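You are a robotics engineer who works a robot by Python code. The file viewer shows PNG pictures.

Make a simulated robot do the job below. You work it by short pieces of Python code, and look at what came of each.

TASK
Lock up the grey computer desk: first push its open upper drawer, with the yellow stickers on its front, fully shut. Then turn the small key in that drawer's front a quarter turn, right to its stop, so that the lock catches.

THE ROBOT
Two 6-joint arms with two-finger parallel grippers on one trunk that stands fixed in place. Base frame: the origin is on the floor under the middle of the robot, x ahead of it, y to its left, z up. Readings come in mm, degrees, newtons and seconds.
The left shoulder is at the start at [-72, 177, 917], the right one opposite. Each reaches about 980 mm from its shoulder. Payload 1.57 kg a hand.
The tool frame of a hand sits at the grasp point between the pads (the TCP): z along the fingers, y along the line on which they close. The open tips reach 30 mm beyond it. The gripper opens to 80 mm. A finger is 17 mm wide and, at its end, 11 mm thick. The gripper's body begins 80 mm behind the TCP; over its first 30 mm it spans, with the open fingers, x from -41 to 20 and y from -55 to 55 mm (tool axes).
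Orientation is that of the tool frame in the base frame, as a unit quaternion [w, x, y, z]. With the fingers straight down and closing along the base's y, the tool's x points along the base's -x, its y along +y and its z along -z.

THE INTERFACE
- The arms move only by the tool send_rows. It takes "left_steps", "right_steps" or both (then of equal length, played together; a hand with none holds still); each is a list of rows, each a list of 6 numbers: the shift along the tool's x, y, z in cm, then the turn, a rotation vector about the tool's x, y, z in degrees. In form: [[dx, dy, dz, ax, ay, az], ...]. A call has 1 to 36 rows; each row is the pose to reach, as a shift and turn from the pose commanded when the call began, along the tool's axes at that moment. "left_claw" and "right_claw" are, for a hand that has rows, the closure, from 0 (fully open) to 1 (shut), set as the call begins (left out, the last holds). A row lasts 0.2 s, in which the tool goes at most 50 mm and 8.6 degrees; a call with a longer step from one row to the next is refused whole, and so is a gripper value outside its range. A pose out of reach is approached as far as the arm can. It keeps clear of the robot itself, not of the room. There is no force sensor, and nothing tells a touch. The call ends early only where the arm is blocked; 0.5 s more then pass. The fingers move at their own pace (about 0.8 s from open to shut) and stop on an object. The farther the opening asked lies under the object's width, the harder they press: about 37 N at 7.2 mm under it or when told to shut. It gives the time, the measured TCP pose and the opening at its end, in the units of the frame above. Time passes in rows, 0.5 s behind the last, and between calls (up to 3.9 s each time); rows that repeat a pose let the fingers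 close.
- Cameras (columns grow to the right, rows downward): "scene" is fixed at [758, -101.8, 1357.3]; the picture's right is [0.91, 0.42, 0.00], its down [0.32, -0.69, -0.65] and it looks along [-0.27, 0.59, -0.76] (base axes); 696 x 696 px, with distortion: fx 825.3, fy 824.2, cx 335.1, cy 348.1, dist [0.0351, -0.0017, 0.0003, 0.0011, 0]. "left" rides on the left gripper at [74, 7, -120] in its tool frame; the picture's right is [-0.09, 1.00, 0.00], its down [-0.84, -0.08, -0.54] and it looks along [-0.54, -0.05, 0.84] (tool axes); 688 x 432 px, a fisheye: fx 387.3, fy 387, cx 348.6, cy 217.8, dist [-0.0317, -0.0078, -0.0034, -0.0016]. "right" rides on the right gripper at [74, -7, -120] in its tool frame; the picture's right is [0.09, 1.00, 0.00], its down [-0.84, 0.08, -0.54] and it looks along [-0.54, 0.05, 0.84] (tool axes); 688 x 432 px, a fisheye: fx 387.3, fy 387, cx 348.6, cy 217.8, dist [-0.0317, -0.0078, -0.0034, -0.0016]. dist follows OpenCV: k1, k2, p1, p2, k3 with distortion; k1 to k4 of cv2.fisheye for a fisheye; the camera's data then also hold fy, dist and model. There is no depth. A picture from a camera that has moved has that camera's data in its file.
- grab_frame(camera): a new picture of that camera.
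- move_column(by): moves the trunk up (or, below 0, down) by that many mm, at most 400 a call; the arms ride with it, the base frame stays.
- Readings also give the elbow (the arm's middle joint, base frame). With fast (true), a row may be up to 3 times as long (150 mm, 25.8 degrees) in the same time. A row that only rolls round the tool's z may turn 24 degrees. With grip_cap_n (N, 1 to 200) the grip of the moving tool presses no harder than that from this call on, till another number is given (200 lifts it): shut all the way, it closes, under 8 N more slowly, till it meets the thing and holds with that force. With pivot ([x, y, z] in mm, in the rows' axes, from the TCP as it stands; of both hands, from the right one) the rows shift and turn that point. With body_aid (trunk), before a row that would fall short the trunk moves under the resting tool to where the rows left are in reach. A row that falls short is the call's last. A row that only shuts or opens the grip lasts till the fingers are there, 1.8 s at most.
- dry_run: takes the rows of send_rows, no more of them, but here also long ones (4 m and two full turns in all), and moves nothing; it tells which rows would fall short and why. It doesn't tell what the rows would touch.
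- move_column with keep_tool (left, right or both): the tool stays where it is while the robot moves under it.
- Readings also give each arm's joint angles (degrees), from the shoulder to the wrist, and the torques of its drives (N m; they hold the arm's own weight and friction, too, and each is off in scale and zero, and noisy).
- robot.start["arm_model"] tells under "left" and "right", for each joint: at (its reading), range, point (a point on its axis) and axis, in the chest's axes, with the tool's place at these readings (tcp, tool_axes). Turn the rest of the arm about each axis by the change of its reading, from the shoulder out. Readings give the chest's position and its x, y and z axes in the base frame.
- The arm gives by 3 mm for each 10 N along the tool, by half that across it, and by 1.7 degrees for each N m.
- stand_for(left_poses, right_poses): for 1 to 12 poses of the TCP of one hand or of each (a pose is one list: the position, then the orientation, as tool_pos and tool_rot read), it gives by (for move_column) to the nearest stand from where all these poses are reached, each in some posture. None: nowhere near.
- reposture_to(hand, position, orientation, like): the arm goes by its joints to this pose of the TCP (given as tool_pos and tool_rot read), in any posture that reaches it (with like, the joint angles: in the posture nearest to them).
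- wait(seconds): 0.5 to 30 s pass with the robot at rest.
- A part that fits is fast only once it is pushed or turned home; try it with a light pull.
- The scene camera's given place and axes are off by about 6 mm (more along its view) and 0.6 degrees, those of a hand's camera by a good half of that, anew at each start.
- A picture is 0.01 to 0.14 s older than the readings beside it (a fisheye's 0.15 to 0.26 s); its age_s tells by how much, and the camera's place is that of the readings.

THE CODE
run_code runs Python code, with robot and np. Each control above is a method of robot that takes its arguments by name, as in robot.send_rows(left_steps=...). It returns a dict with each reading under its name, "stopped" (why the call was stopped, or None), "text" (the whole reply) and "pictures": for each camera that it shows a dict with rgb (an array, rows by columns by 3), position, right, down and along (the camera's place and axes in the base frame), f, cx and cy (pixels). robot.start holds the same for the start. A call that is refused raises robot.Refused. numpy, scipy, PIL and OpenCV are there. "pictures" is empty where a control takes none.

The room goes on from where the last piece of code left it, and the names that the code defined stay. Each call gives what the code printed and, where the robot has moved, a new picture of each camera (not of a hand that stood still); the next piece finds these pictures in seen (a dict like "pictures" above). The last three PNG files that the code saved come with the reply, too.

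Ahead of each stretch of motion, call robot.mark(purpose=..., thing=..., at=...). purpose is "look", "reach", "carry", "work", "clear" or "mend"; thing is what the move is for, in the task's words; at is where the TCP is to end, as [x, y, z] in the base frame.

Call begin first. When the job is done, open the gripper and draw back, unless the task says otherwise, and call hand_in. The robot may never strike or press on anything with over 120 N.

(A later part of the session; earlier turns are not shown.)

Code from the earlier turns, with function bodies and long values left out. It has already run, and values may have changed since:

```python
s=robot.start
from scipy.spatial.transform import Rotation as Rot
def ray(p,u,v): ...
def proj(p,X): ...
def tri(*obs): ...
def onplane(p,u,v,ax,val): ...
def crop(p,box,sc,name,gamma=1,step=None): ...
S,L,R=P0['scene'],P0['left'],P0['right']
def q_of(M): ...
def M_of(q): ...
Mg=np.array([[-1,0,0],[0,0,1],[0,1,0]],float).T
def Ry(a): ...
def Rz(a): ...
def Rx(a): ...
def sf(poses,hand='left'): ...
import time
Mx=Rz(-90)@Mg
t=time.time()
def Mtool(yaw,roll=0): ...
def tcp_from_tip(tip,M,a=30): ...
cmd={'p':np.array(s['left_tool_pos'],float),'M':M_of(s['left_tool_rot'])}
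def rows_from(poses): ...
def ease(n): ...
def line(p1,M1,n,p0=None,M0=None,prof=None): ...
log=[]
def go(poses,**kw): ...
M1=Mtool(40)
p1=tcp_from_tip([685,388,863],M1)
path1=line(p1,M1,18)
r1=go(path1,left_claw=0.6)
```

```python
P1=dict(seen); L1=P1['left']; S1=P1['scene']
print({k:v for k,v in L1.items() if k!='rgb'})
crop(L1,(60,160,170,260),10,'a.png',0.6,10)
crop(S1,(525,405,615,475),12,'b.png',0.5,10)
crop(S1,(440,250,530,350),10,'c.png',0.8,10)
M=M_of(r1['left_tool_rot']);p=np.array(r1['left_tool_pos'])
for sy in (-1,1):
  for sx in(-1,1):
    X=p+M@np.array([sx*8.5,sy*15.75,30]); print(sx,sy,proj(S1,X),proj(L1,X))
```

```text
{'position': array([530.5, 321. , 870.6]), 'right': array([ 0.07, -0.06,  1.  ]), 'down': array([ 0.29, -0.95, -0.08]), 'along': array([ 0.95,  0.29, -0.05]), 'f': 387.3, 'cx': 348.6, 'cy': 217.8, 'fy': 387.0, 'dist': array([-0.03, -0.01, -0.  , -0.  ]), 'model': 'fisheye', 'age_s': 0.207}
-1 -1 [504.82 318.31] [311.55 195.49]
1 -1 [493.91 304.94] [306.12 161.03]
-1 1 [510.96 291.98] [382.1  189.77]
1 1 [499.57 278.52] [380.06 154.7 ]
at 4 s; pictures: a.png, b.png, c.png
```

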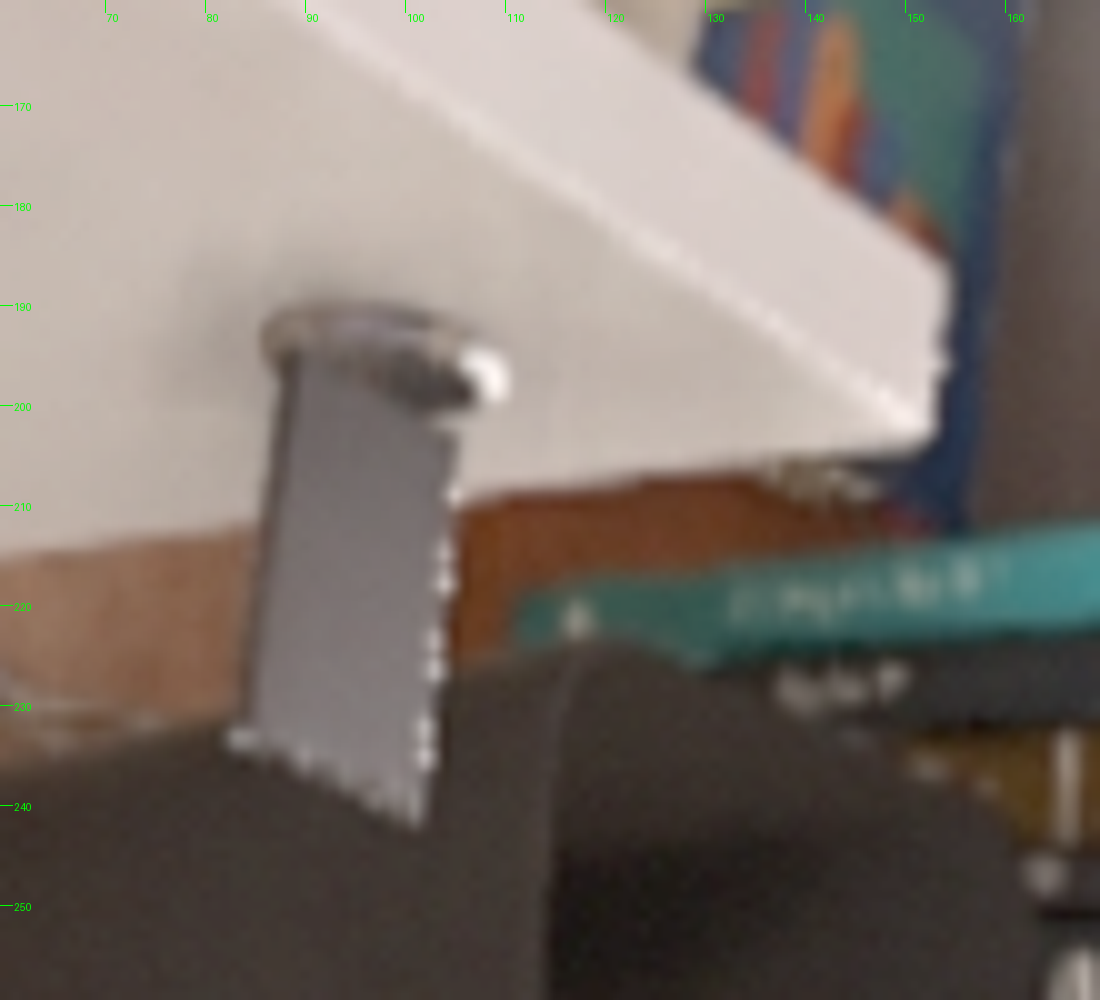

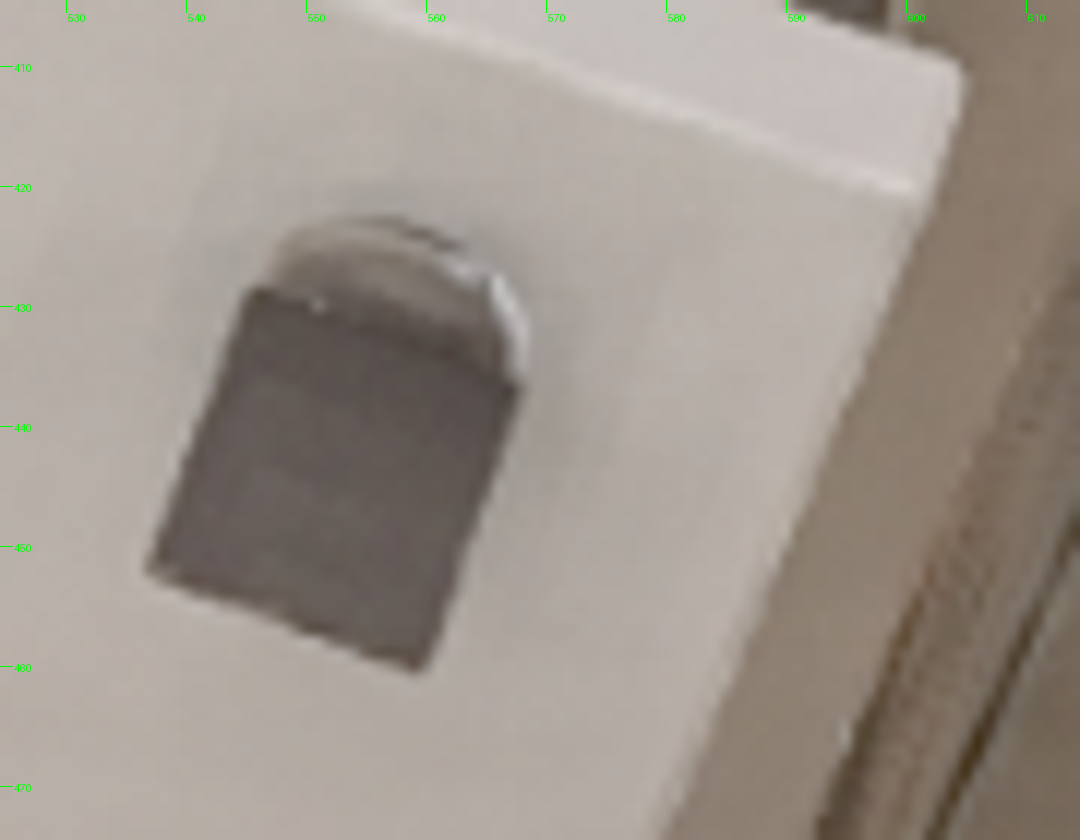

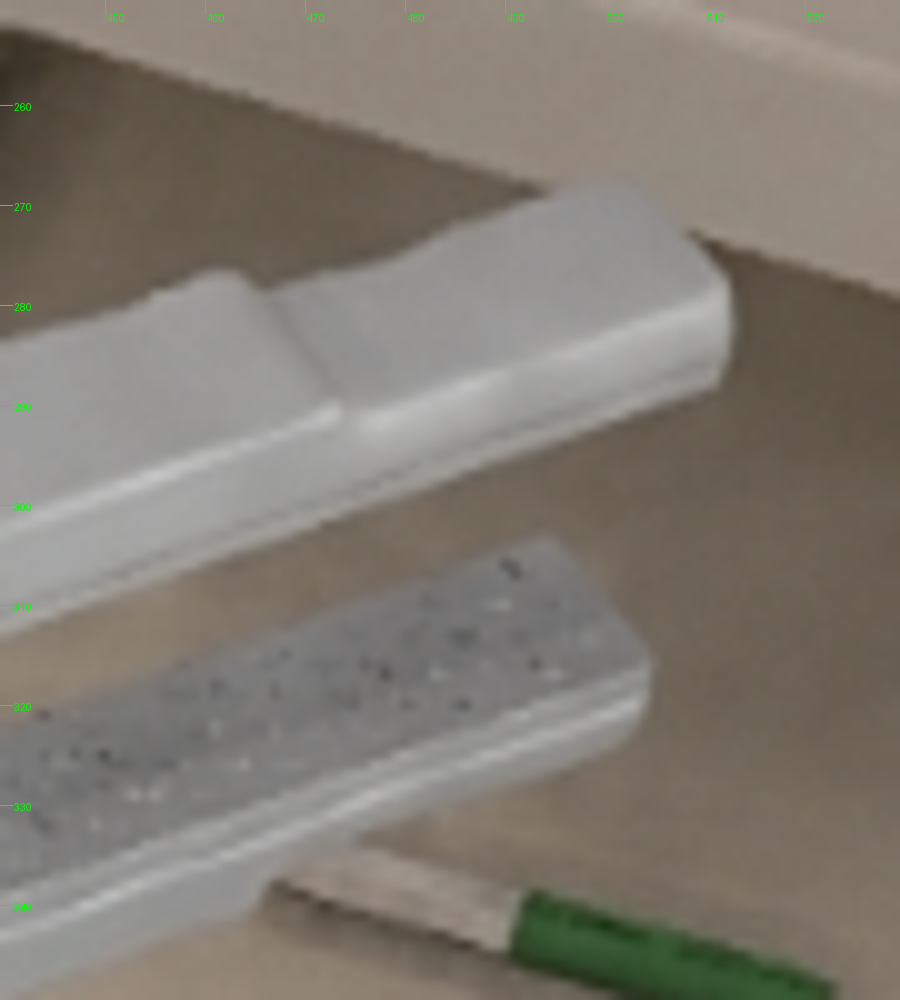

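```python
crop(L1,(265,135,415,225),8,'a.png',0.7,10)
crop(L,(205,130,475,230),5,'b.png',0.7,10)
crop(L1,(0,0,260,200),5,'c.png',0.9,10)
M=M_of(s['left_tool_rot']);p=np.array(s['left_tool_pos'])
for sy in (-1,1):
  for sx in(-1,1):
    X=p+M@np.array([sx*8.5,sy*40,30]); print(sx,sy,proj(L,X))
for pp,rr in((L,s),(L1,r1)):
    M=M_of(rr['left_tool_rot']);p=np.array(rr['left_tool_pos'])
    print(M.T@(pp['position']-p),M.T@pp['right'],M.T@pp['down'],M.T@pp['along'])
```

```text
-1 -1 [261.6  200.57]
1 -1 [254.   167.15]
-1 1 [438.21 186.4 ]
1 1 [438.85 151.55]
[  74.8    7.4 -119.7] [-0.09  1.   -0.  ] [-0.84 -0.08 -0.54] [-0.54 -0.05  0.84]
[  74.44    8.2  -120.13] [-0.09  1.   -0.  ] [-0.84 -0.08 -0.54] [-0.54 -0.05  0.84]
at 4 s; pictures: a.png, b.png, c.png
```

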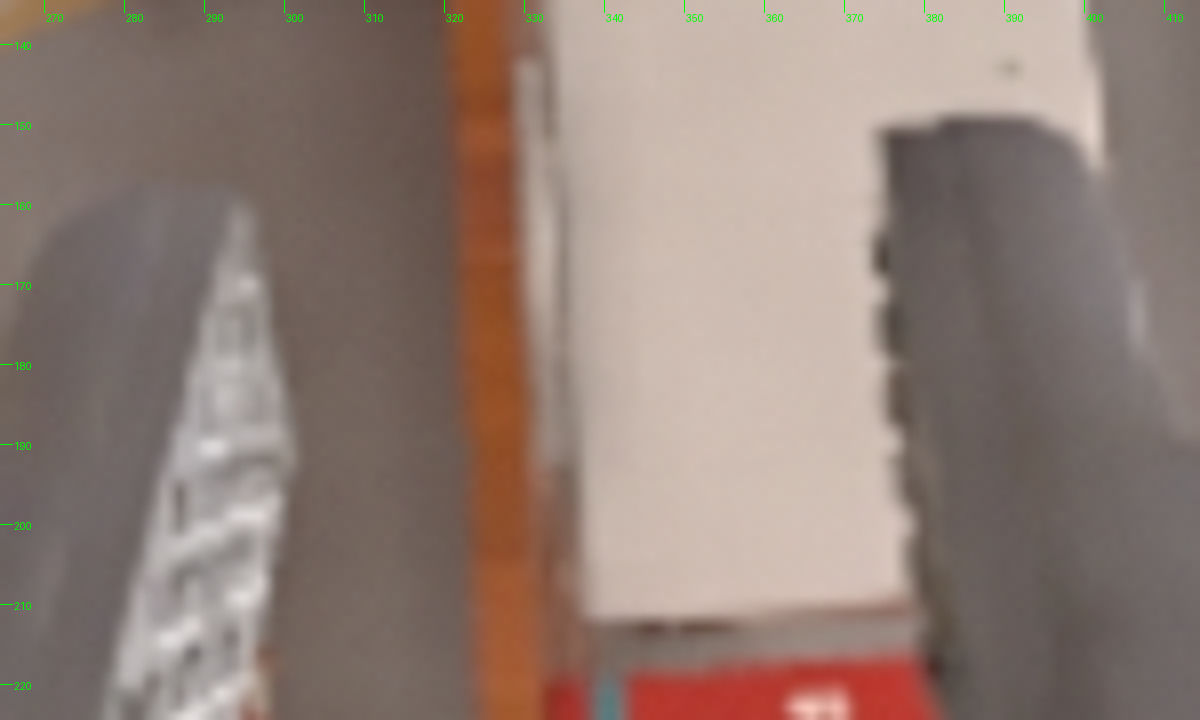

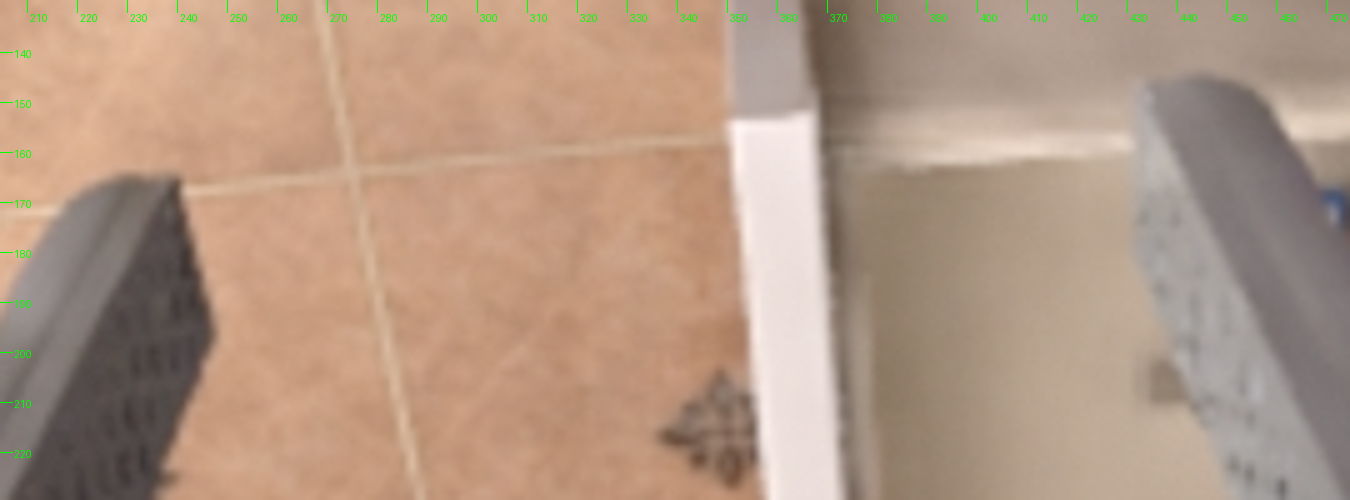

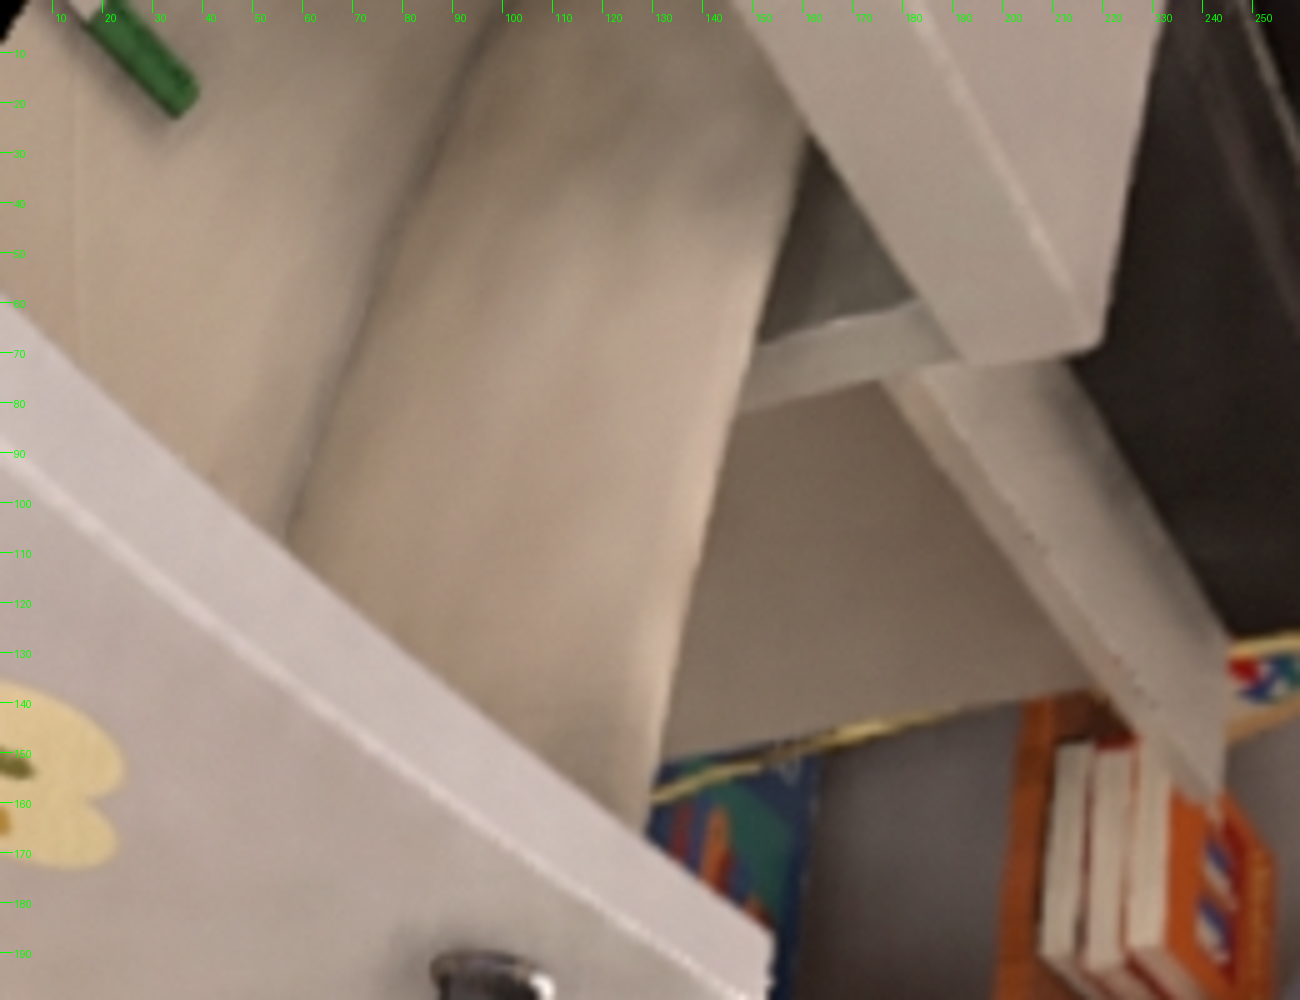

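```python
from scipy.optimize import least_squares
def corr(p,x):
    B=np.array([p['right'],p['down'],p['along']]).T
    U,_,Vt=np.linalg.svd(B);B=U@Vt
    q=dict(p); q['position']=p['position']+B@x[:3]
    B2=B@Rot.from_rotvec(x[3:6],degrees=True).as_matrix()
    q['right'],q['down'],q['along']=B2.T; return q
views={'S':(S,'s'),'L0':(L,'l'),'R0':(R,'r'),'L1':(L1,'l')}
# drawer parameters
names=['xl','xr','yf','zt','zb','th','yaw','kx','kz','kw','k0','k1','travel','gap','tipz','fw']
g0=dict(xl=352,xr=793,yf=428,zt=701,zb=538,th=16,yaw=0,kx=761,kz=666,kw=11,k0=4,k1=36,travel=150,gap=1,tipz=30,fw=8.5)
def dpt(g,n,sh=0):
    d={'TLf':(g['xl'],0,g['zt']),'TLb':(g['xl'],g['th'],g['zt']),'BL':(g['xl'],0,g['zb']),
       'TRf':(g['xr'],0,g['zt']),'TRb':(g['xr'],g['th'],g['zt']),'BR':(g['xr'],0,g['zb']),
       'kLi':(g['kx']-g['kw'],-g['k0'],g['kz']),'kRi':(g['kx']+g['kw'],-g['k0'],g['kz']),
       'kLo':(g['kx']-g['kw'],-g['k1'],g['kz']),'kRo':(g['kx']+g['kw'],-g['k1'],g['kz'])}[n]
    v=np.array([d[0]-760,d[1]+sh,d[2]]); v=Rz(g['yaw'])@v
    return v+np.array([760,g['yf'],0])
obs=[('S','TLf',208,284.5),('S','TLb',214.8,276.3),('S','BL',222.8,376.3),('S','TRf',601.3,420.3),('S','TRb',605,410),('S','BR',565.2,506.5),
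('S','kLi',545.3,428.3),('S','kRi',568,436.3),('S','kLo',536.7,451.5),('S','kRo',560,460),
('L0','TLf',350.5,153.3),('L0','TLb',367.7,151.5),('L0','BL',349.5,104),
('R0','BL',658.8,42.3),('R0','TRf',603.8,386),
('L1','TRf',152.5,203),('L1','TRb',154.5,186),('L1','kLi',89,194.5),('L1','kRi',105.5,202),('L1','kLo',84,233),('L1','kRo',101.5,242)]
free={'knob':[570,404,620],'st1':[472,430,615],'st2':[655,430,622],'deskc':[817,583,740],'pen':[700,520,570],'foot':[812,590,0]}
fobs=[('S','knob',379,408),('L0','knob',347.5,276),('R0','knob',638,222),('S','st1',306.5,365),('R0','st1',678.5,153.5),('S','st2',455,417),('R0','st2',625,278),
('S','deskc',667,298),('R0','deskc',659,397),('L1','deskc',220,68),('S','pen',523,350.5),('L1','pen',37.5,20),('S','foot',533,595),('R0','foot',524,177)]
# fingertip observations: view, reading, sx, sy, u, v
tobs=[('L0',s,1,-1,240,165),('L0',s,-1,-1,247.8,196.5),('L0',s,1,1,431.5,146.5),('L0',s,-1,1,431,180),
('L1',r1,1,-1,295,158.5),('L1',r1,-1,-1,301.3,192),('L1',r1,1,1,374,150.5),
('S',r1,1,-1,494.5,303),('S',r1,-1,-1,504.5,315.5),('S',r1,-1,1,511.3,288)]
shift={}
def unpack(x):
    C={'s':x[0:6],'l':x[6:12],'r':x[12:18]}
    g=dict(zip(names,x[18:18+len(names)])); F=dict(zip(free,x[18+len(names):].reshape(-1,3)))
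    return C,g,F
def resid(x,verbose=False):
    C,g,F=unpack(x); V={k:corr(p,C[c]) for k,(p,c) in views.items()}; r=[]
    def add(tag,e,w=1):
        r.extend(e*w)
        if verbose: print(tag,e.round(1))
    for v,n,a,b in obs: add((v,n),proj(V[v],dpt(g,n,g['travel']*shift.get(v,0)))-[a,b])
    for v,n,a,b in fobs: add((v,n),proj(V[v],F[n])-[a,b],.6)
    for v,rr,sx,sy,a,b in tobs:
        X=np.array(rr['left_tool_pos'])+M_of(rr['left_tool_rot'])@np.array([sx*g['fw'],sy*(rr['left_grip_width']/2+g['gap']),g['tipz']])
        add((v,'tip',sx,sy),proj(V[v],X)-[a,b],.7)
    r.extend(C['s']/[5,5,8,.5,.5,.5]); r.extend(C['l']/[3,3,4,.35,.35,.35]); r.extend(C['r']/[3,3,4,.35,.35,.35])
    r+= [(g['gap']-0.5)/1,(g['tipz']-30)/.7,(g['fw']-8.3)/.5,(g['travel']-150)/30,F['foot'][2]/3]
    return np.array(r)
def fit(verbose=True):
    x0=np.r_[np.zeros(18),[g0[n] for n in names],np.ravel(list(free.values()))]
    o=least_squares(resid,x0,loss='soft_l1',f_scale=1.5)
    if verbose: resid(o.x,True)
    C,g,F=unpack(o.x); sd=np.sqrt(np.diag(np.linalg.inv(o.jac.T@o.jac)))
    print(C);print({k:(round(v,1),round(sd[18+i],1)) for i,(k,v) in enumerate(g.items())});print(F)
    return C,g,F
C,g,F=fit()
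```

```text
('S', 'TLf') [-0.3  0. ]
('S', 'TLb') [-0.3 -0.3]
('S', 'BL') [ 0.4 -0.1]
('S', 'TRf') [-0.   0.4]
('S', 'TRb') [-0.2 -0.6]
('S', 'BR') [ 0.2 -0.2]
('S', 'kLi') [ 0.1 -0.4]
('S', 'kRi') [ 0.1 -0.3]
('S', 'kLo') [0.1 0.2]
('S', 'kRo') [-0.1  0.1]
('L0', 'TLf') [0.4 0.2]
('L0', 'TLb') [-0.4  0.6]
('L0', 'BL') [-0.  -0.6]
('R0', 'BL') [-0.  -0.1]
('R0', 'TRf') [-4.2 -0.4]
('L1', 'TRf') [ 0.1 -0.3]
('L1', 'TRb') [-0.1 -0. ]
('L1', 'kLi') [ 0.  -0.5]
('L1', 'kRi') [0.  1.4]
('L1', 'kLo') [-0.1  0.6]
('L1', 'kRo') [-0.1 -1. ]
('S', 'knob') [-0.9  1.7]
('L0', 'knob') [1.1 0.4]
('R0', 'knob') [1.  0.4]
('S', 'st1') [0. 0.]
('R0', 'st1') [ 0.1 -0. ]
('S', 'st2') [0.  0.4]
('R0', 'st2') [0.5 0. ]
('S', 'deskc') [0.1 0.1]
('R0', 'deskc') [0.7 0. ]
('L1', 'deskc') [-0.1  0.2]
('S', 'pen') [ 0.1 -0.3]
('L1', 'pen') [-0.2  0.2]
('S', 'foot') [-0.5  0.4]
('R0', 'foot') [0.8 0.8]
('L0', 'tip', 1, -1) [ 2.  -0.6]
('L0', 'tip', -1, -1) [ 1.9 -0. ]
('L0', 'tip', 1, 1) [0.6 0.8]
('L0', 'tip', -1, 1) [0.8 1. ]
('L1', 'tip', 1, -1) [-1.2 -0.7]
('L1', 'tip', -1, -1) [-1.8 -0.9]
('L1', 'tip', 1, 1) [-1.4  0.1]
('S', 'tip', 1, -1) [0.1 0.3]
('S', 'tip', -1, -1) [0.4 0.5]
('S', 'tip', -1, 1) [0.  0.2]
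{'s': array([ 0.83,  2.63, -6.57, -0.04, -0.22, -0.15]), 'l': array([ 3.52,  1.37,  1.24, -0.17,  0.22,  0.17]), 'r': array([-2.78,  0.15,  3.81,  0.1 , -0.29,  0.36])}
{'xl': (np.float64(352.7), np.float64(1.2)), 'xr': (np.float64(796.7), np.float64(1.6)), 'yf': (np.float64(427.2), np.float64(1.3)), 'zt': (np.float64(699.2), np.float64(1.4)), 'zb': (np.float64(533.1), np.float64(2.7)), 'th': (np.float64(15.1), np.float64(0.7)), 'yaw': (np.float64(0.1), np.float64(0.2)), 'kx': (np.float64(761.2), np.float64(1.4)), 'kz': (np.float64(664.8), np.float64(1.8)), 'kw': (np.float64(11.7), np.float64(0.4)), 'k0': (np.float64(5.1), np.float64(1.0)), 'k1': (np.float64(36.8), np.float64(1.0)), 'travel': (np.float64(150.0), np.float64(30.0)), 'gap': (np.float64(1.0), np.float64(0.4)), 'tipz': (np.float64(29.7), np.float64(0.7)), 'fw': (np.float64(8.1), np.float64(0.3))}
{'knob': array([574.02, 404.55, 616.15]), 'st1': array([474.46, 426.19, 619.12]), 'st2': array([656.02, 425.3 , 623.72]), 'deskc': array([819.07, 576.56, 740.35]), 'pen': array([689.28, 609.07, 557.29]), 'foot': array([812.9 , 578.24,  -0.29])}
at 4 s; pictures: none, as the robot has not moved
```

```python
robot.mark(purpose='reach',thing='open upper drawer',at=[float(p1[0]),float(p1[1]),663.])
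r2=robot.move_column(by=-200); print(r2['text'])
```

```text
clock: 6.9
left_tool_pos: [664.6, 365.7, 663.9]
left_tool_rot: [0.244, 0.243, 0.664, 0.664]
left_grip_width: 31.5
left_joint angles: [2.1, 38.8, 0.0, 124.8, -101.9, 49.2, 18.7]
left_joint torques: [0.87, -17.58, 0.73, -9.18, -0.79, 0.16, -0.03]
left_elbow: [217.6, 183.8, 924.2]
right_tool_pos: [472.6, 42.7, 605.4]
right_tool_rot: [0.0, 0.0, 1.0, 0.0]
right_grip_width: 79.9
right_joint angles: [-24.3, 22.3, 0.0, 105.8, -5.9, 77.2, 24.9]
right_joint torques: [-4.12, -17.43, 1.68, -8.56, 0.52, -0.04, -0.38]
right_elbow: [137.8, -122.5, 998.2]
trunk travel left (down, up): [0.0, 328.0]
chest position: [-84.1, -0.1, 725.2]
chest axes: [[0.9702, 0.0, -0.2421], [0.0, 1.0, 0.0], [0.2421, 0.0, 0.9702]]
at 7 s; pictures: scene, right, left
```

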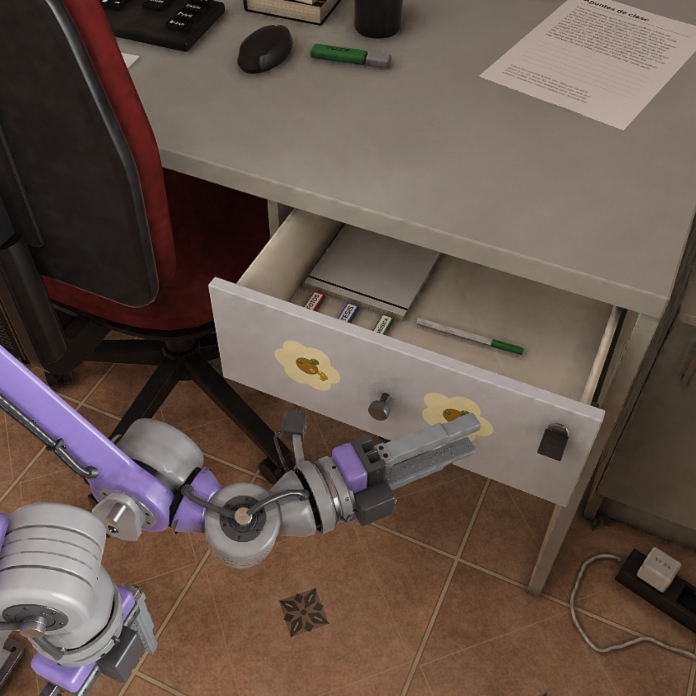

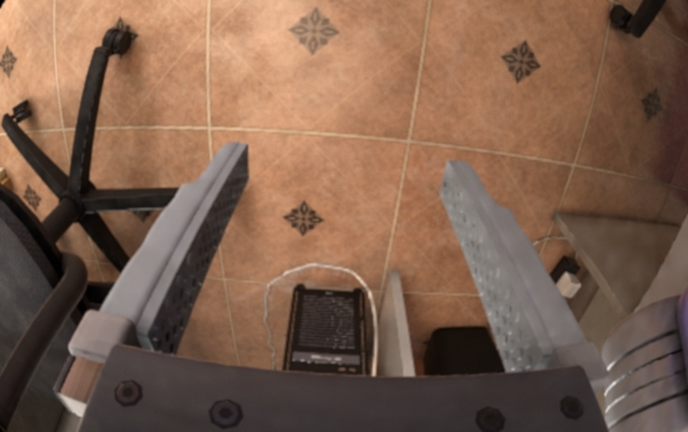

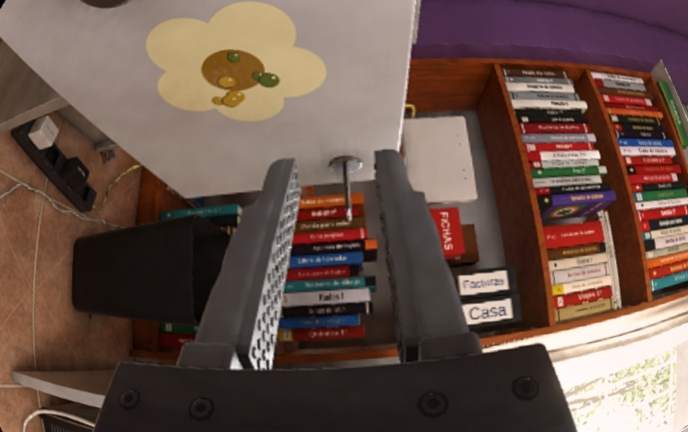

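```python
P2=dict(seen); L2=P2['left']
crop(L2,(310,135,420,235),10,'a.png',0.8,10)
crop(L,(420,50,540,130),10,'b.png',0.8,10)
Lc=corr(L,C['l']); Sc=corr(S,C['s'])
print('lower TLf',onplane(Lc,460,95,0,352.7),'TLb',onplane(Lc,470,95,0,352.7),'BLf',onplane(Lc,435,71,0,352.7))
for uv in [(160,149),(400,218),(667,298)]: print(onplane(Sc,*uv,2,740.3))
cmd['p']=p1+[0,0,-200]+np.array([0,0,1.])
print(cmd['p'])
path=line(cmd['p']+[0,187,0],M1,18)
print(robot.dry_run(left_steps=rows_from(path))['text'])
for yaw in (24,26,27,28,29,30,32):
    M=Mtool(yaw); p=tcp_from_tip([761,549,663.5],M,24)
    print(yaw,p,[sf([list(p)+q_of(Mtool(yaw,r))]) for r in (0,95)],robot.dry_run(left_steps=rows_from([(p,M),(p,Mtool(yaw,95))]))['text'])
```

```text
lower TLf [352.7  577.62 522.35] TLb [352.7  591.8  523.45] BLf [352.7  578.38 356.79]
[203.67 572.11 740.3 ]
[521.83 577.76 740.3 ]
[818.98 576.68 740.3 ]
[665.72 365.02 664.  ]
every row is in reach
24 [751.24 527.07 663.5 ] [None, None] every row is in reach
26 [750.48 527.43 663.5 ] [None, None] every row is in reach
27 [750.1  527.62 663.5 ] [None, None] every row is in reach
28 [749.73 527.81 663.5 ] [None, None] every row is in reach
29 [749.36 528.01 663.5 ] [0.0, 0.0] every row is in reach
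30 [749.   528.22 663.5 ] [0.0, 0.0] every row is in reach
32 [748.28 528.65 663.5 ] [0.0, 0.0] every row is in reach
at 7 s; pictures: scene, a.png, b.png
```

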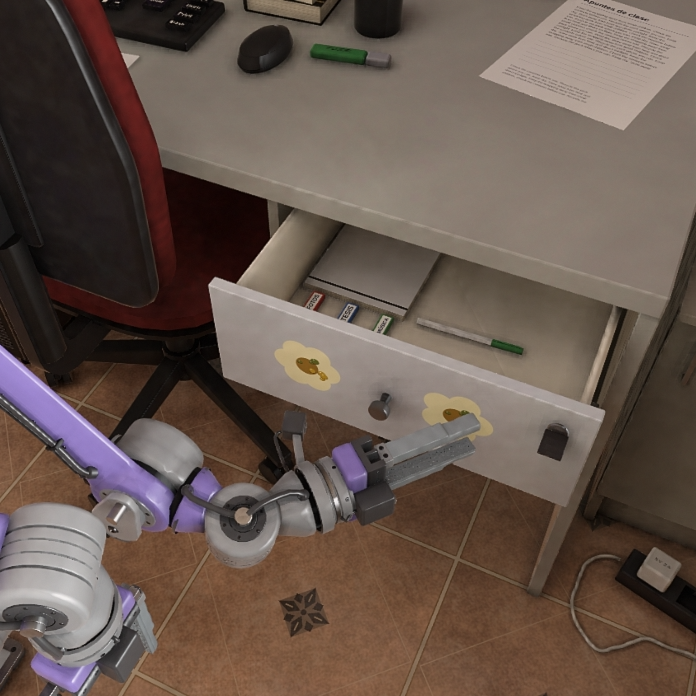

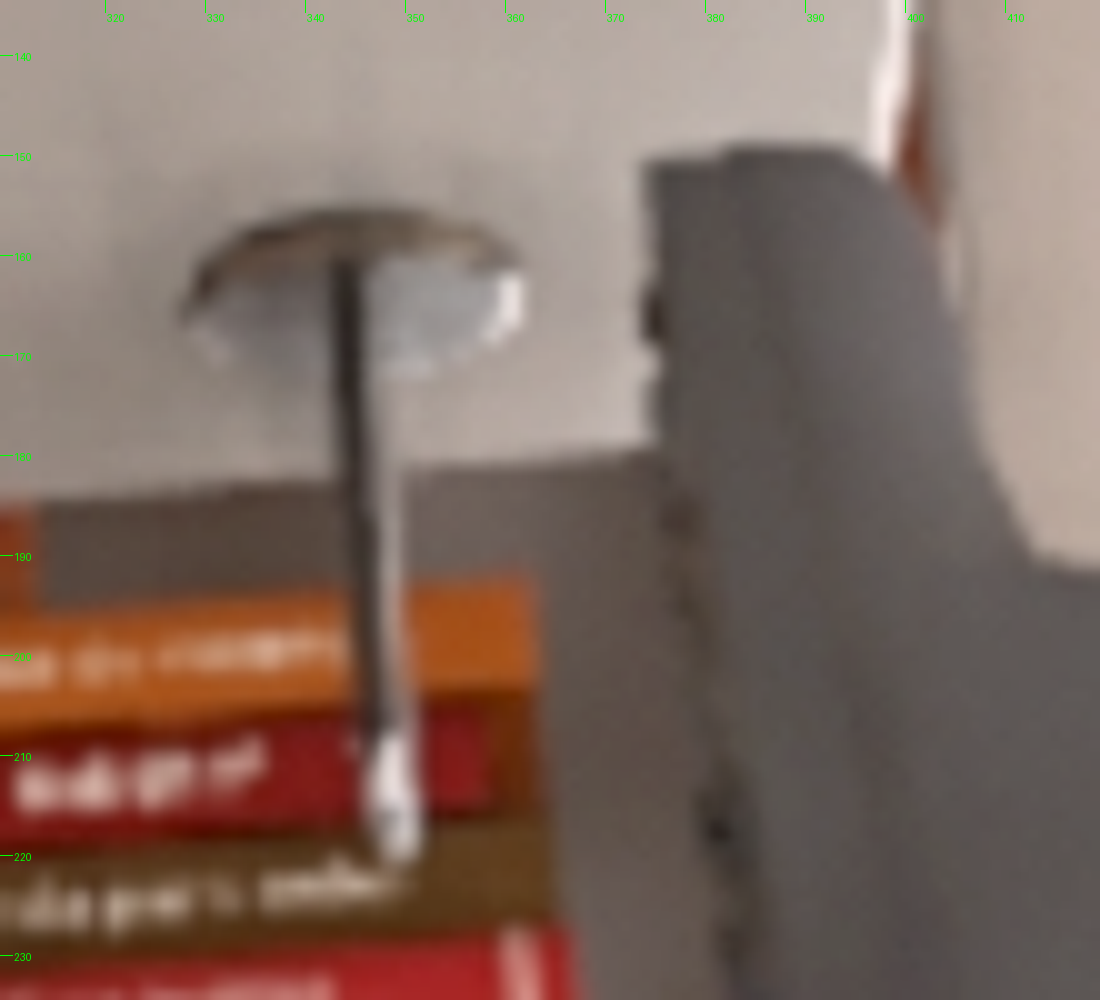

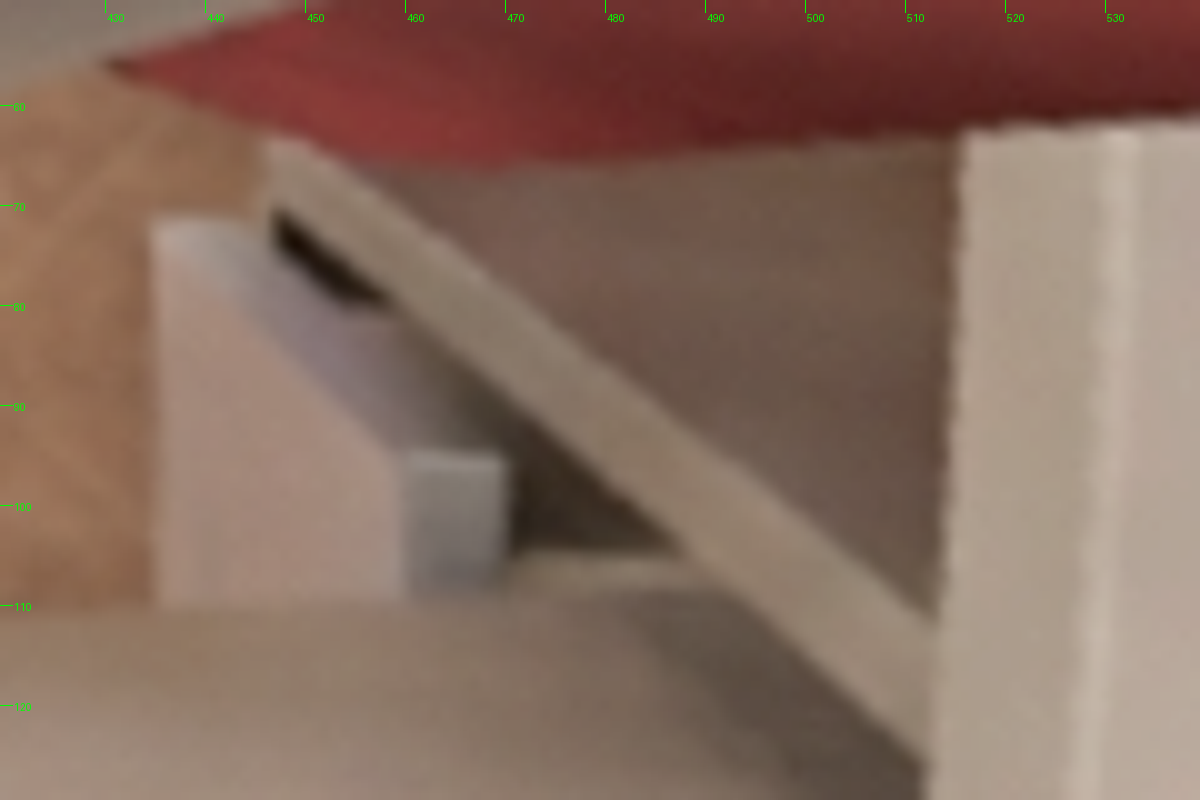

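```python
p3=cmd['p']+[0,189,0]
robot.mark(purpose='work',thing='open upper drawer',at=[float(x) for x in p3])
r3=go(line(p3,M1,18))
```

```text
clock: 10.7
left_tool_pos: [663.9, 549.8, 664.1]
left_tool_rot: [0.244, 0.244, 0.664, 0.664]
left_grip_width: 31.5
left_joint angles: [19.7, 43.9, 0.0, 120.7, -107.1, 32.0, 25.5]
left_joint torques: [6.5, -17.66, 0.73, -11.8, -0.38, 0.94, 0.01]
left_elbow: [221.9, 254.8, 903.9]
right_tool_pos: [472.5, 42.2, 605.0]
right_tool_rot: [0.0, 0.0, 1.0, 0.0]
right_grip_width: 79.9
right_joint angles: [-24.3, 22.4, 0.0, 105.9, -5.8, 77.2, 24.9]
right_joint torques: [-4.46, -18.12, 1.44, -7.71, 0.37, -0.09, -0.37]
right_elbow: [137.8, -122.5, 998.2]
left joints allow a turn about the tool's z of: [190.0, -140.0]
trunk travel left (down, up): [0.0, 328.0]
chest position: [-84.2, -0.6, 725.1]
chest axes: [[0.9703, 0.0001, -0.242], [0.0001, 1.0, 0.0007], [0.242, -0.0007, 0.9703]]
err [-1.82 -4.22  0.1 ] rot err [ 0.   -0.35  0.  ]
at 11 s; pictures: scene, left
```

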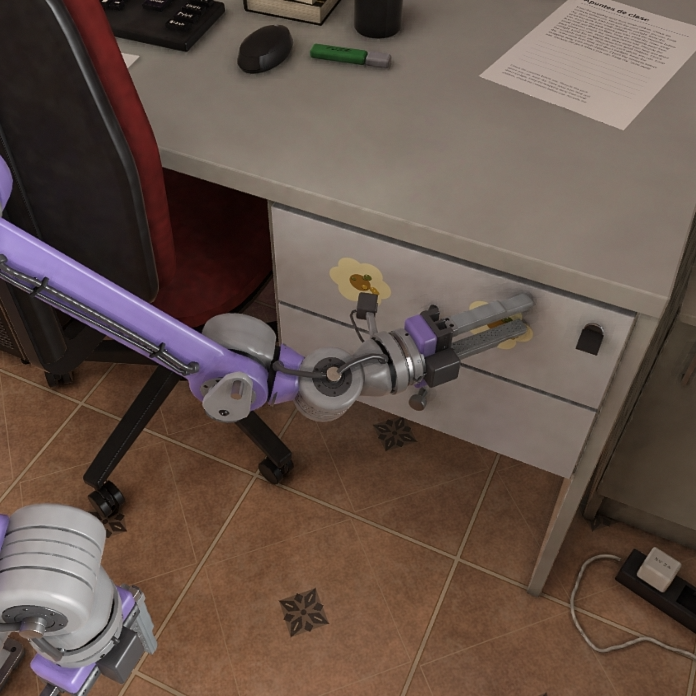

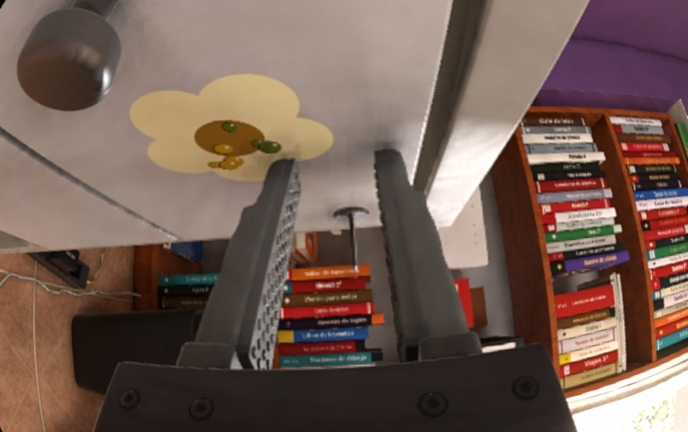

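```python
P3=dict(seen); L3=P3['left']; S3=P3['scene']
crop(L3,(310,185,420,285),10,'a.png',0.8,10)
crop(S3,(545,275,675,495),6,'b.png',0.6,10)
crop(S3,(255,185,345,345),7,'c.png',0.6,10)
```

```text
at 11 s; pictures: a.png, b.png, c.png
```

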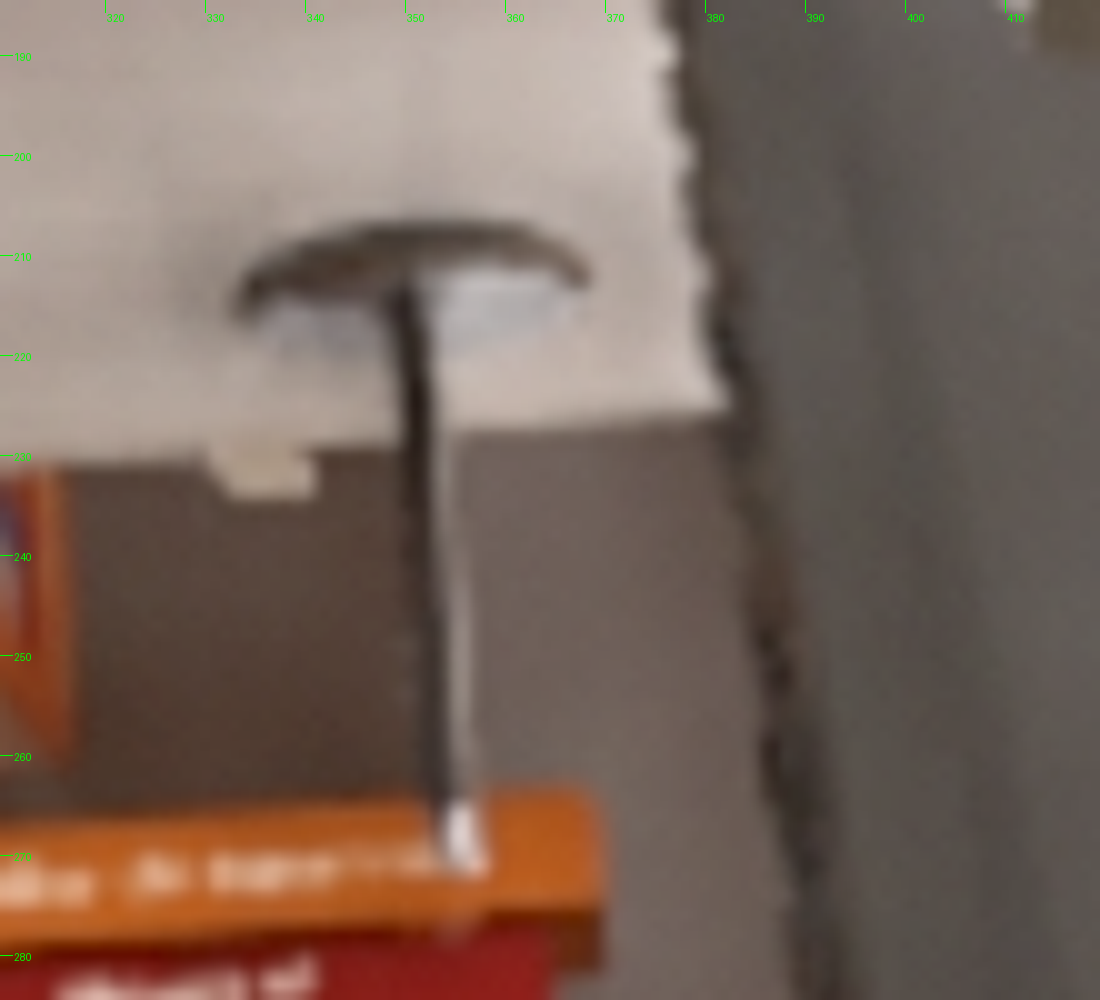

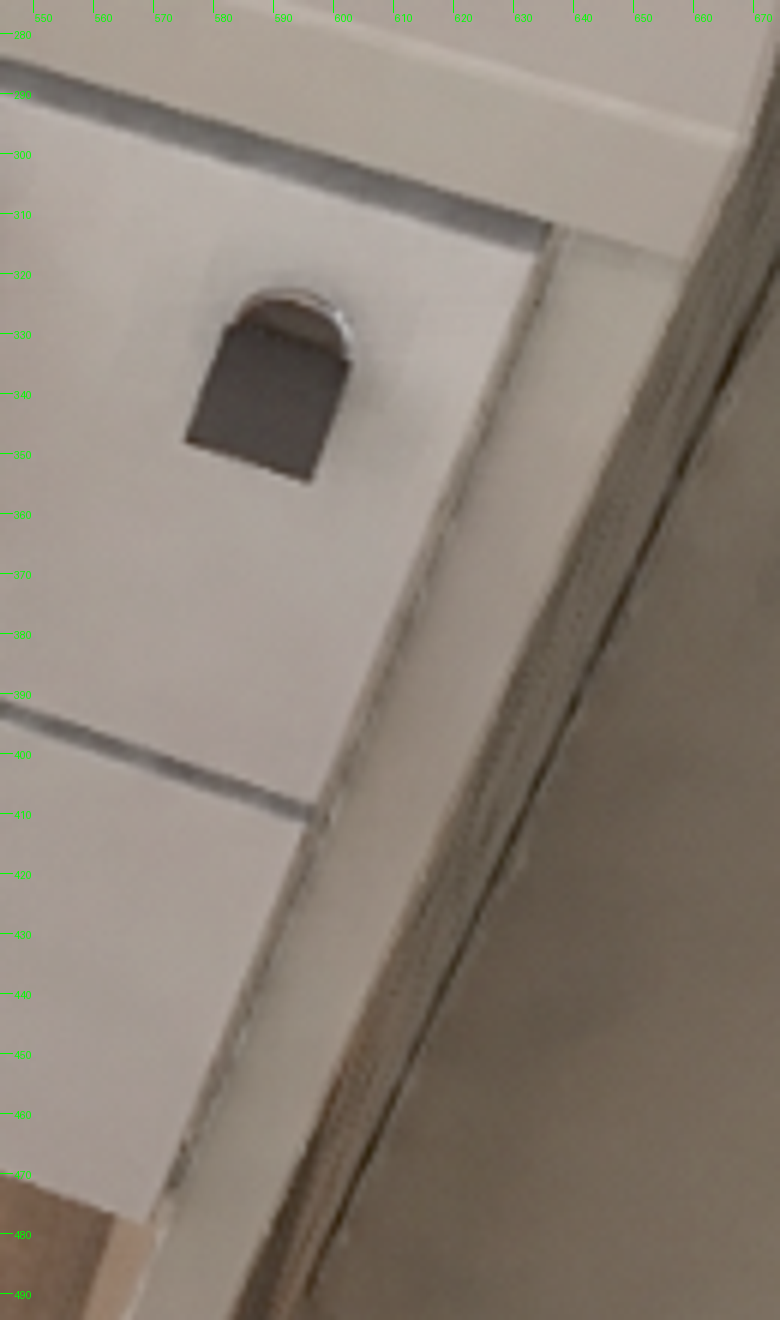

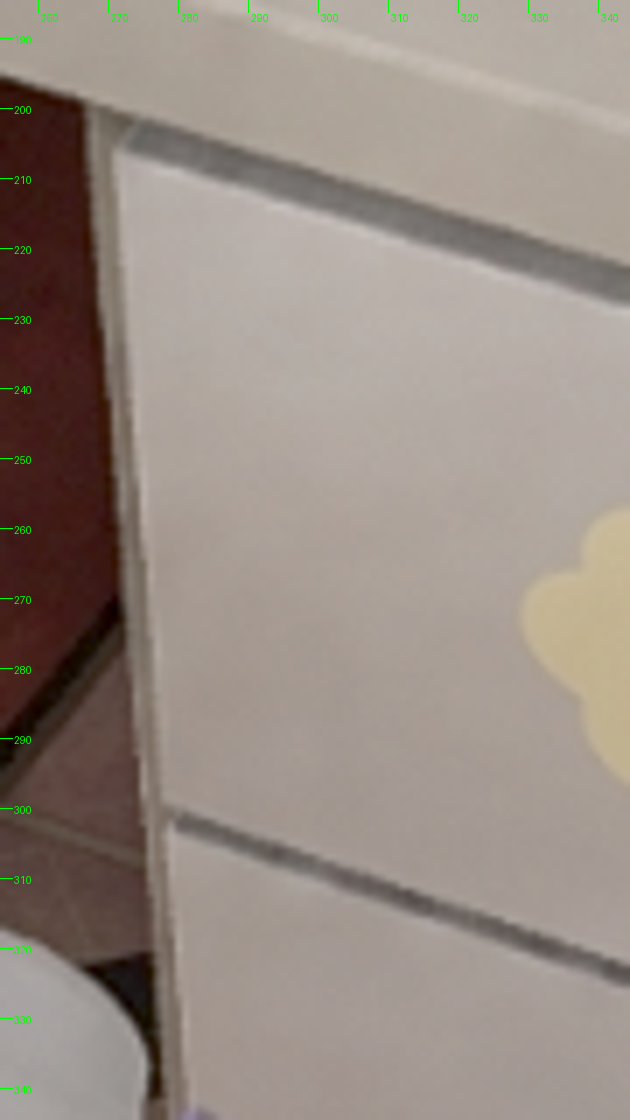

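```python
views.update({'L2':(L2,'l'),'L3':(L3,'l'),'S3':(S3,'s')}); shift.update({'L3':1,'S3':1})
obs+=[('L2','kLi',344,160.5),('L2','kLo',347,208.5),('L2','kRo',349.5,220.3),
('L3','kLi',350,212.5),('L3','kLo',354,264.5),('L3','kRo',356,271.5),
('S3','kLi',581.5,328.3),('S3','kRi',602.8,334.7),('S3','kLo',575,347.5),('S3','kRo',596.5,354.5),('S3','TRf',633.5,316.5),('S3','BR',597.5,408.5),('S3','TLf',270.5,206),('S3','BL',277.5,299.5)]
for v,rr in(('L2',r2),('L3',r3)):
    tobs+=[(v,rr,1,-1,295,158.5),(v,rr,-1,-1,301.3,192),(v,rr,1,1,374,150.5)]
fobs+=[('L2','st2',232.5,69)]
obs=[o for o in obs if o[:2]!=('R0','TRf')]
C,g,F=fit()
print('contact corner',np.array(r3['left_tool_pos'])+M_of(r3['left_tool_rot'])@[8.3,0,30], 'front',g['yf']+g['travel'])
for n in('kLi','kRi','kLo','kRo'): print(n,dpt(g,n,g['travel']))
for yaw in (10,14,16,18,20,22,24):
    M=Mtool(yaw); p=tcp_from_tip([761,549,663.5],M,24)
    print(yaw,robot.dry_run(left_steps=rows_from([(p,M),(p,Mtool(yaw,95))]))['text'])
```

```text
('S', 'TLf') [-0.4  0.2]
('S', 'TLb') [-0.3 -0.3]
('S', 'BL') [ 0.5 -0. ]
('S', 'TRf') [-0.1  0.2]
('S', 'TRb') [-0.2 -1. ]
('S', 'BR') [ 0.4 -0.4]
('S', 'kLi') [ 0.  -0.5]
('S', 'kRi') [ 0.3 -0.3]
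('S', 'kLo') [-0.1  0.2]
('S', 'kRo') [0.  0.2]
('L0', 'TLf') [0.4 0.1]
('L0', 'TLb') [-0.3  0.5]
('L0', 'BL') [ 0.2 -0.4]
('R0', 'BL') [-0.2  0.1]
('L1', 'TRf') [-0. -0.]
('L1', 'TRb') [-0.2  0.2]
('L1', 'kLi') [-0.1 -0.6]
('L1', 'kRi') [-0.   1.4]
('L1', 'kLo') [-0.3  0.2]
('L1', 'kRo') [-0.2 -1.4]
('L2', 'kLi') [0.4 0.4]
('L2', 'kLo') [0.5 0.6]
('L2', 'kRo') [ 0.6 -0.1]
('L3', 'kLi') [-0.1 -0.4]
('L3', 'kLo') [-0.5  0.2]
('L3', 'kRo') [-0.3 -0.7]
('S3', 'kLi') [0.4 0.1]
('S3', 'kRi') [0.2 0.3]
('S3', 'kLo') [-0.3  0.4]
('S3', 'kRo') [-0.4  0.3]
('S3', 'TRf') [0.5 1. ]
('S3', 'BR') [-0.4  0. ]
('S3', 'TLf') [-0.5  0.1]
('S3', 'BL') [ 0.1 -0.1]
('S', 'knob') [-1.1  1. ]
('L0', 'knob') [1.2 0.3]
('R0', 'knob') [0.3 0.6]
('S', 'st1') [-0.1 -0.3]
('R0', 'st1') [-0.4  0.1]
('S', 'st2') [ 0.3 -1.3]
('R0', 'st2') [ 0.2 -1. ]
('S', 'deskc') [-0.1 -1. ]
('R0', 'deskc') [-0.8  0.2]
('L1', 'deskc') [-0.6  0.4]
('S', 'pen') [ 0.2 -0.8]
('L1', 'pen') [-0.5  0.5]
('S', 'foot') [-0.1  0.1]
('R0', 'foot') [0.2 0.2]
('L2', 'st2') [-0.   0.6]
('L0', 'tip', 1, -1) [-0.2  1.5]
('L0', 'tip', -1, -1) [-0.2  1.6]
('L0', 'tip', 1, 1) [-1.7  2.6]
('L0', 'tip', -1, 1) [-1.3  2.5]
('L1', 'tip', 1, -1) [-4.4  1.6]
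('L1', 'tip', -1, -1) [-4.8  0.7]
('L1', 'tip', 1, 1) [-3.   2.1]
('S', 'tip', 1, -1) [0.1 0.7]
('S', 'tip', -1, -1) [0.5 0.9]
('S', 'tip', -1, 1) [ 0.3 -0.5]
('L2', 'tip', 1, -1) [ 1.  -2.2]
('L2', 'tip', -1, -1) [ 0.3 -2.9]
('L2', 'tip', 1, 1) [ 2.4 -1.6]
('L3', 'tip', 1, -1) [ 4.  -3.5]
('L3', 'tip', -1, -1) [ 3.2 -4.1]
('L3', 'tip', 1, 1) [ 5.5 -2.9]
{'s': array([ 1.34,  2.64, -5.11, -0.02, -0.26, -0.04]), 'l': array([ 4.99,  0.84, -1.26, -0.21,  0.09,  0.23]), 'r': array([-1.  ,  0.39,  3.39, -0.07, -0.23,  0.08])}
{'xl': (np.float64(352.2), np.float64(1.1)), 'xr': (np.float64(795.9), np.float64(1.2)), 'yf': (np.float64(427.5), np.float64(1.0)), 'zt': (np.float64(698.7), np.float64(0.9)), 'zb': (np.float64(532.8), np.float64(1.6)), 'th': (np.float64(15.2), np.float64(0.7)), 'yaw': (np.float64(0.0), np.float64(0.2)), 'kx': (np.float64(760.5), np.float64(1.0)), 'kz': (np.float64(663.6), np.float64(0.4)), 'kw': (np.float64(11.8), np.float64(0.3)), 'k0': (np.float64(4.6), np.float64(0.8)), 'k1': (np.float64(36.4), np.float64(0.8)), 'travel': (np.float64(149.8), np.float64(0.5)), 'gap': (np.float64(1.6), np.float64(0.3)), 'tipz': (np.float64(29.6), np.float64(0.7)), 'fw': (np.float64(8.1), np.float64(0.3))}
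{'knob': array([573.19, 404.88, 617.08]), 'st1': array([473.67, 427.11, 619.04]), 'st2': array([654.75, 428.53, 622.36]), 'deskc': array([818.15, 577.6 , 739.95]), 'pen': array([688.34, 612.56, 553.79]), 'foot': array([811.54, 578.46,  -0.08])}
contact corner [677.   578.04 664.1 ] front 577.2959737371857
kLi [748.7  572.65 663.64]
kRi [772.3  572.65 663.64]
kLo [748.71 540.88 663.64]
kRo [772.31 540.89 663.64]
10 left hand would fall short: row 1, 2 (row 1: the arm is stretched; short by 15.0 mm and 5.0 degrees; no clear posture reaches the last pose from here; it does with the tool turned by [-3.0, 0.0, -30.0] degrees about the base axes; with body_aid the robot looks for a place from which the rows are in reach)
14 left hand would fall short: row 1, 2 (row 1: the arm is stretched; short by 7.0 mm and 2.0 degrees; no clear posture reaches the last pose from here; it does with the tool turned by [-3.0, 1.0, -30.0] degrees about the base axes; with body_aid the robot looks for a place from which the rows are in reach)
16 left hand would fall short: row 2 (row 2: the arm is stretched; short by 3.0 mm and 92.0 degrees; no clear posture reaches the last pose from here; it does with the tool turned by [-3.0, 1.0, -30.0] degrees about the base axes; with body_aid the robot looks for a place from which the rows are in reach)
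18 every row is in reach
20 every row is in reach
22 every row is in reach
24 every row is in reach
at 11 s; pictures: scene
```

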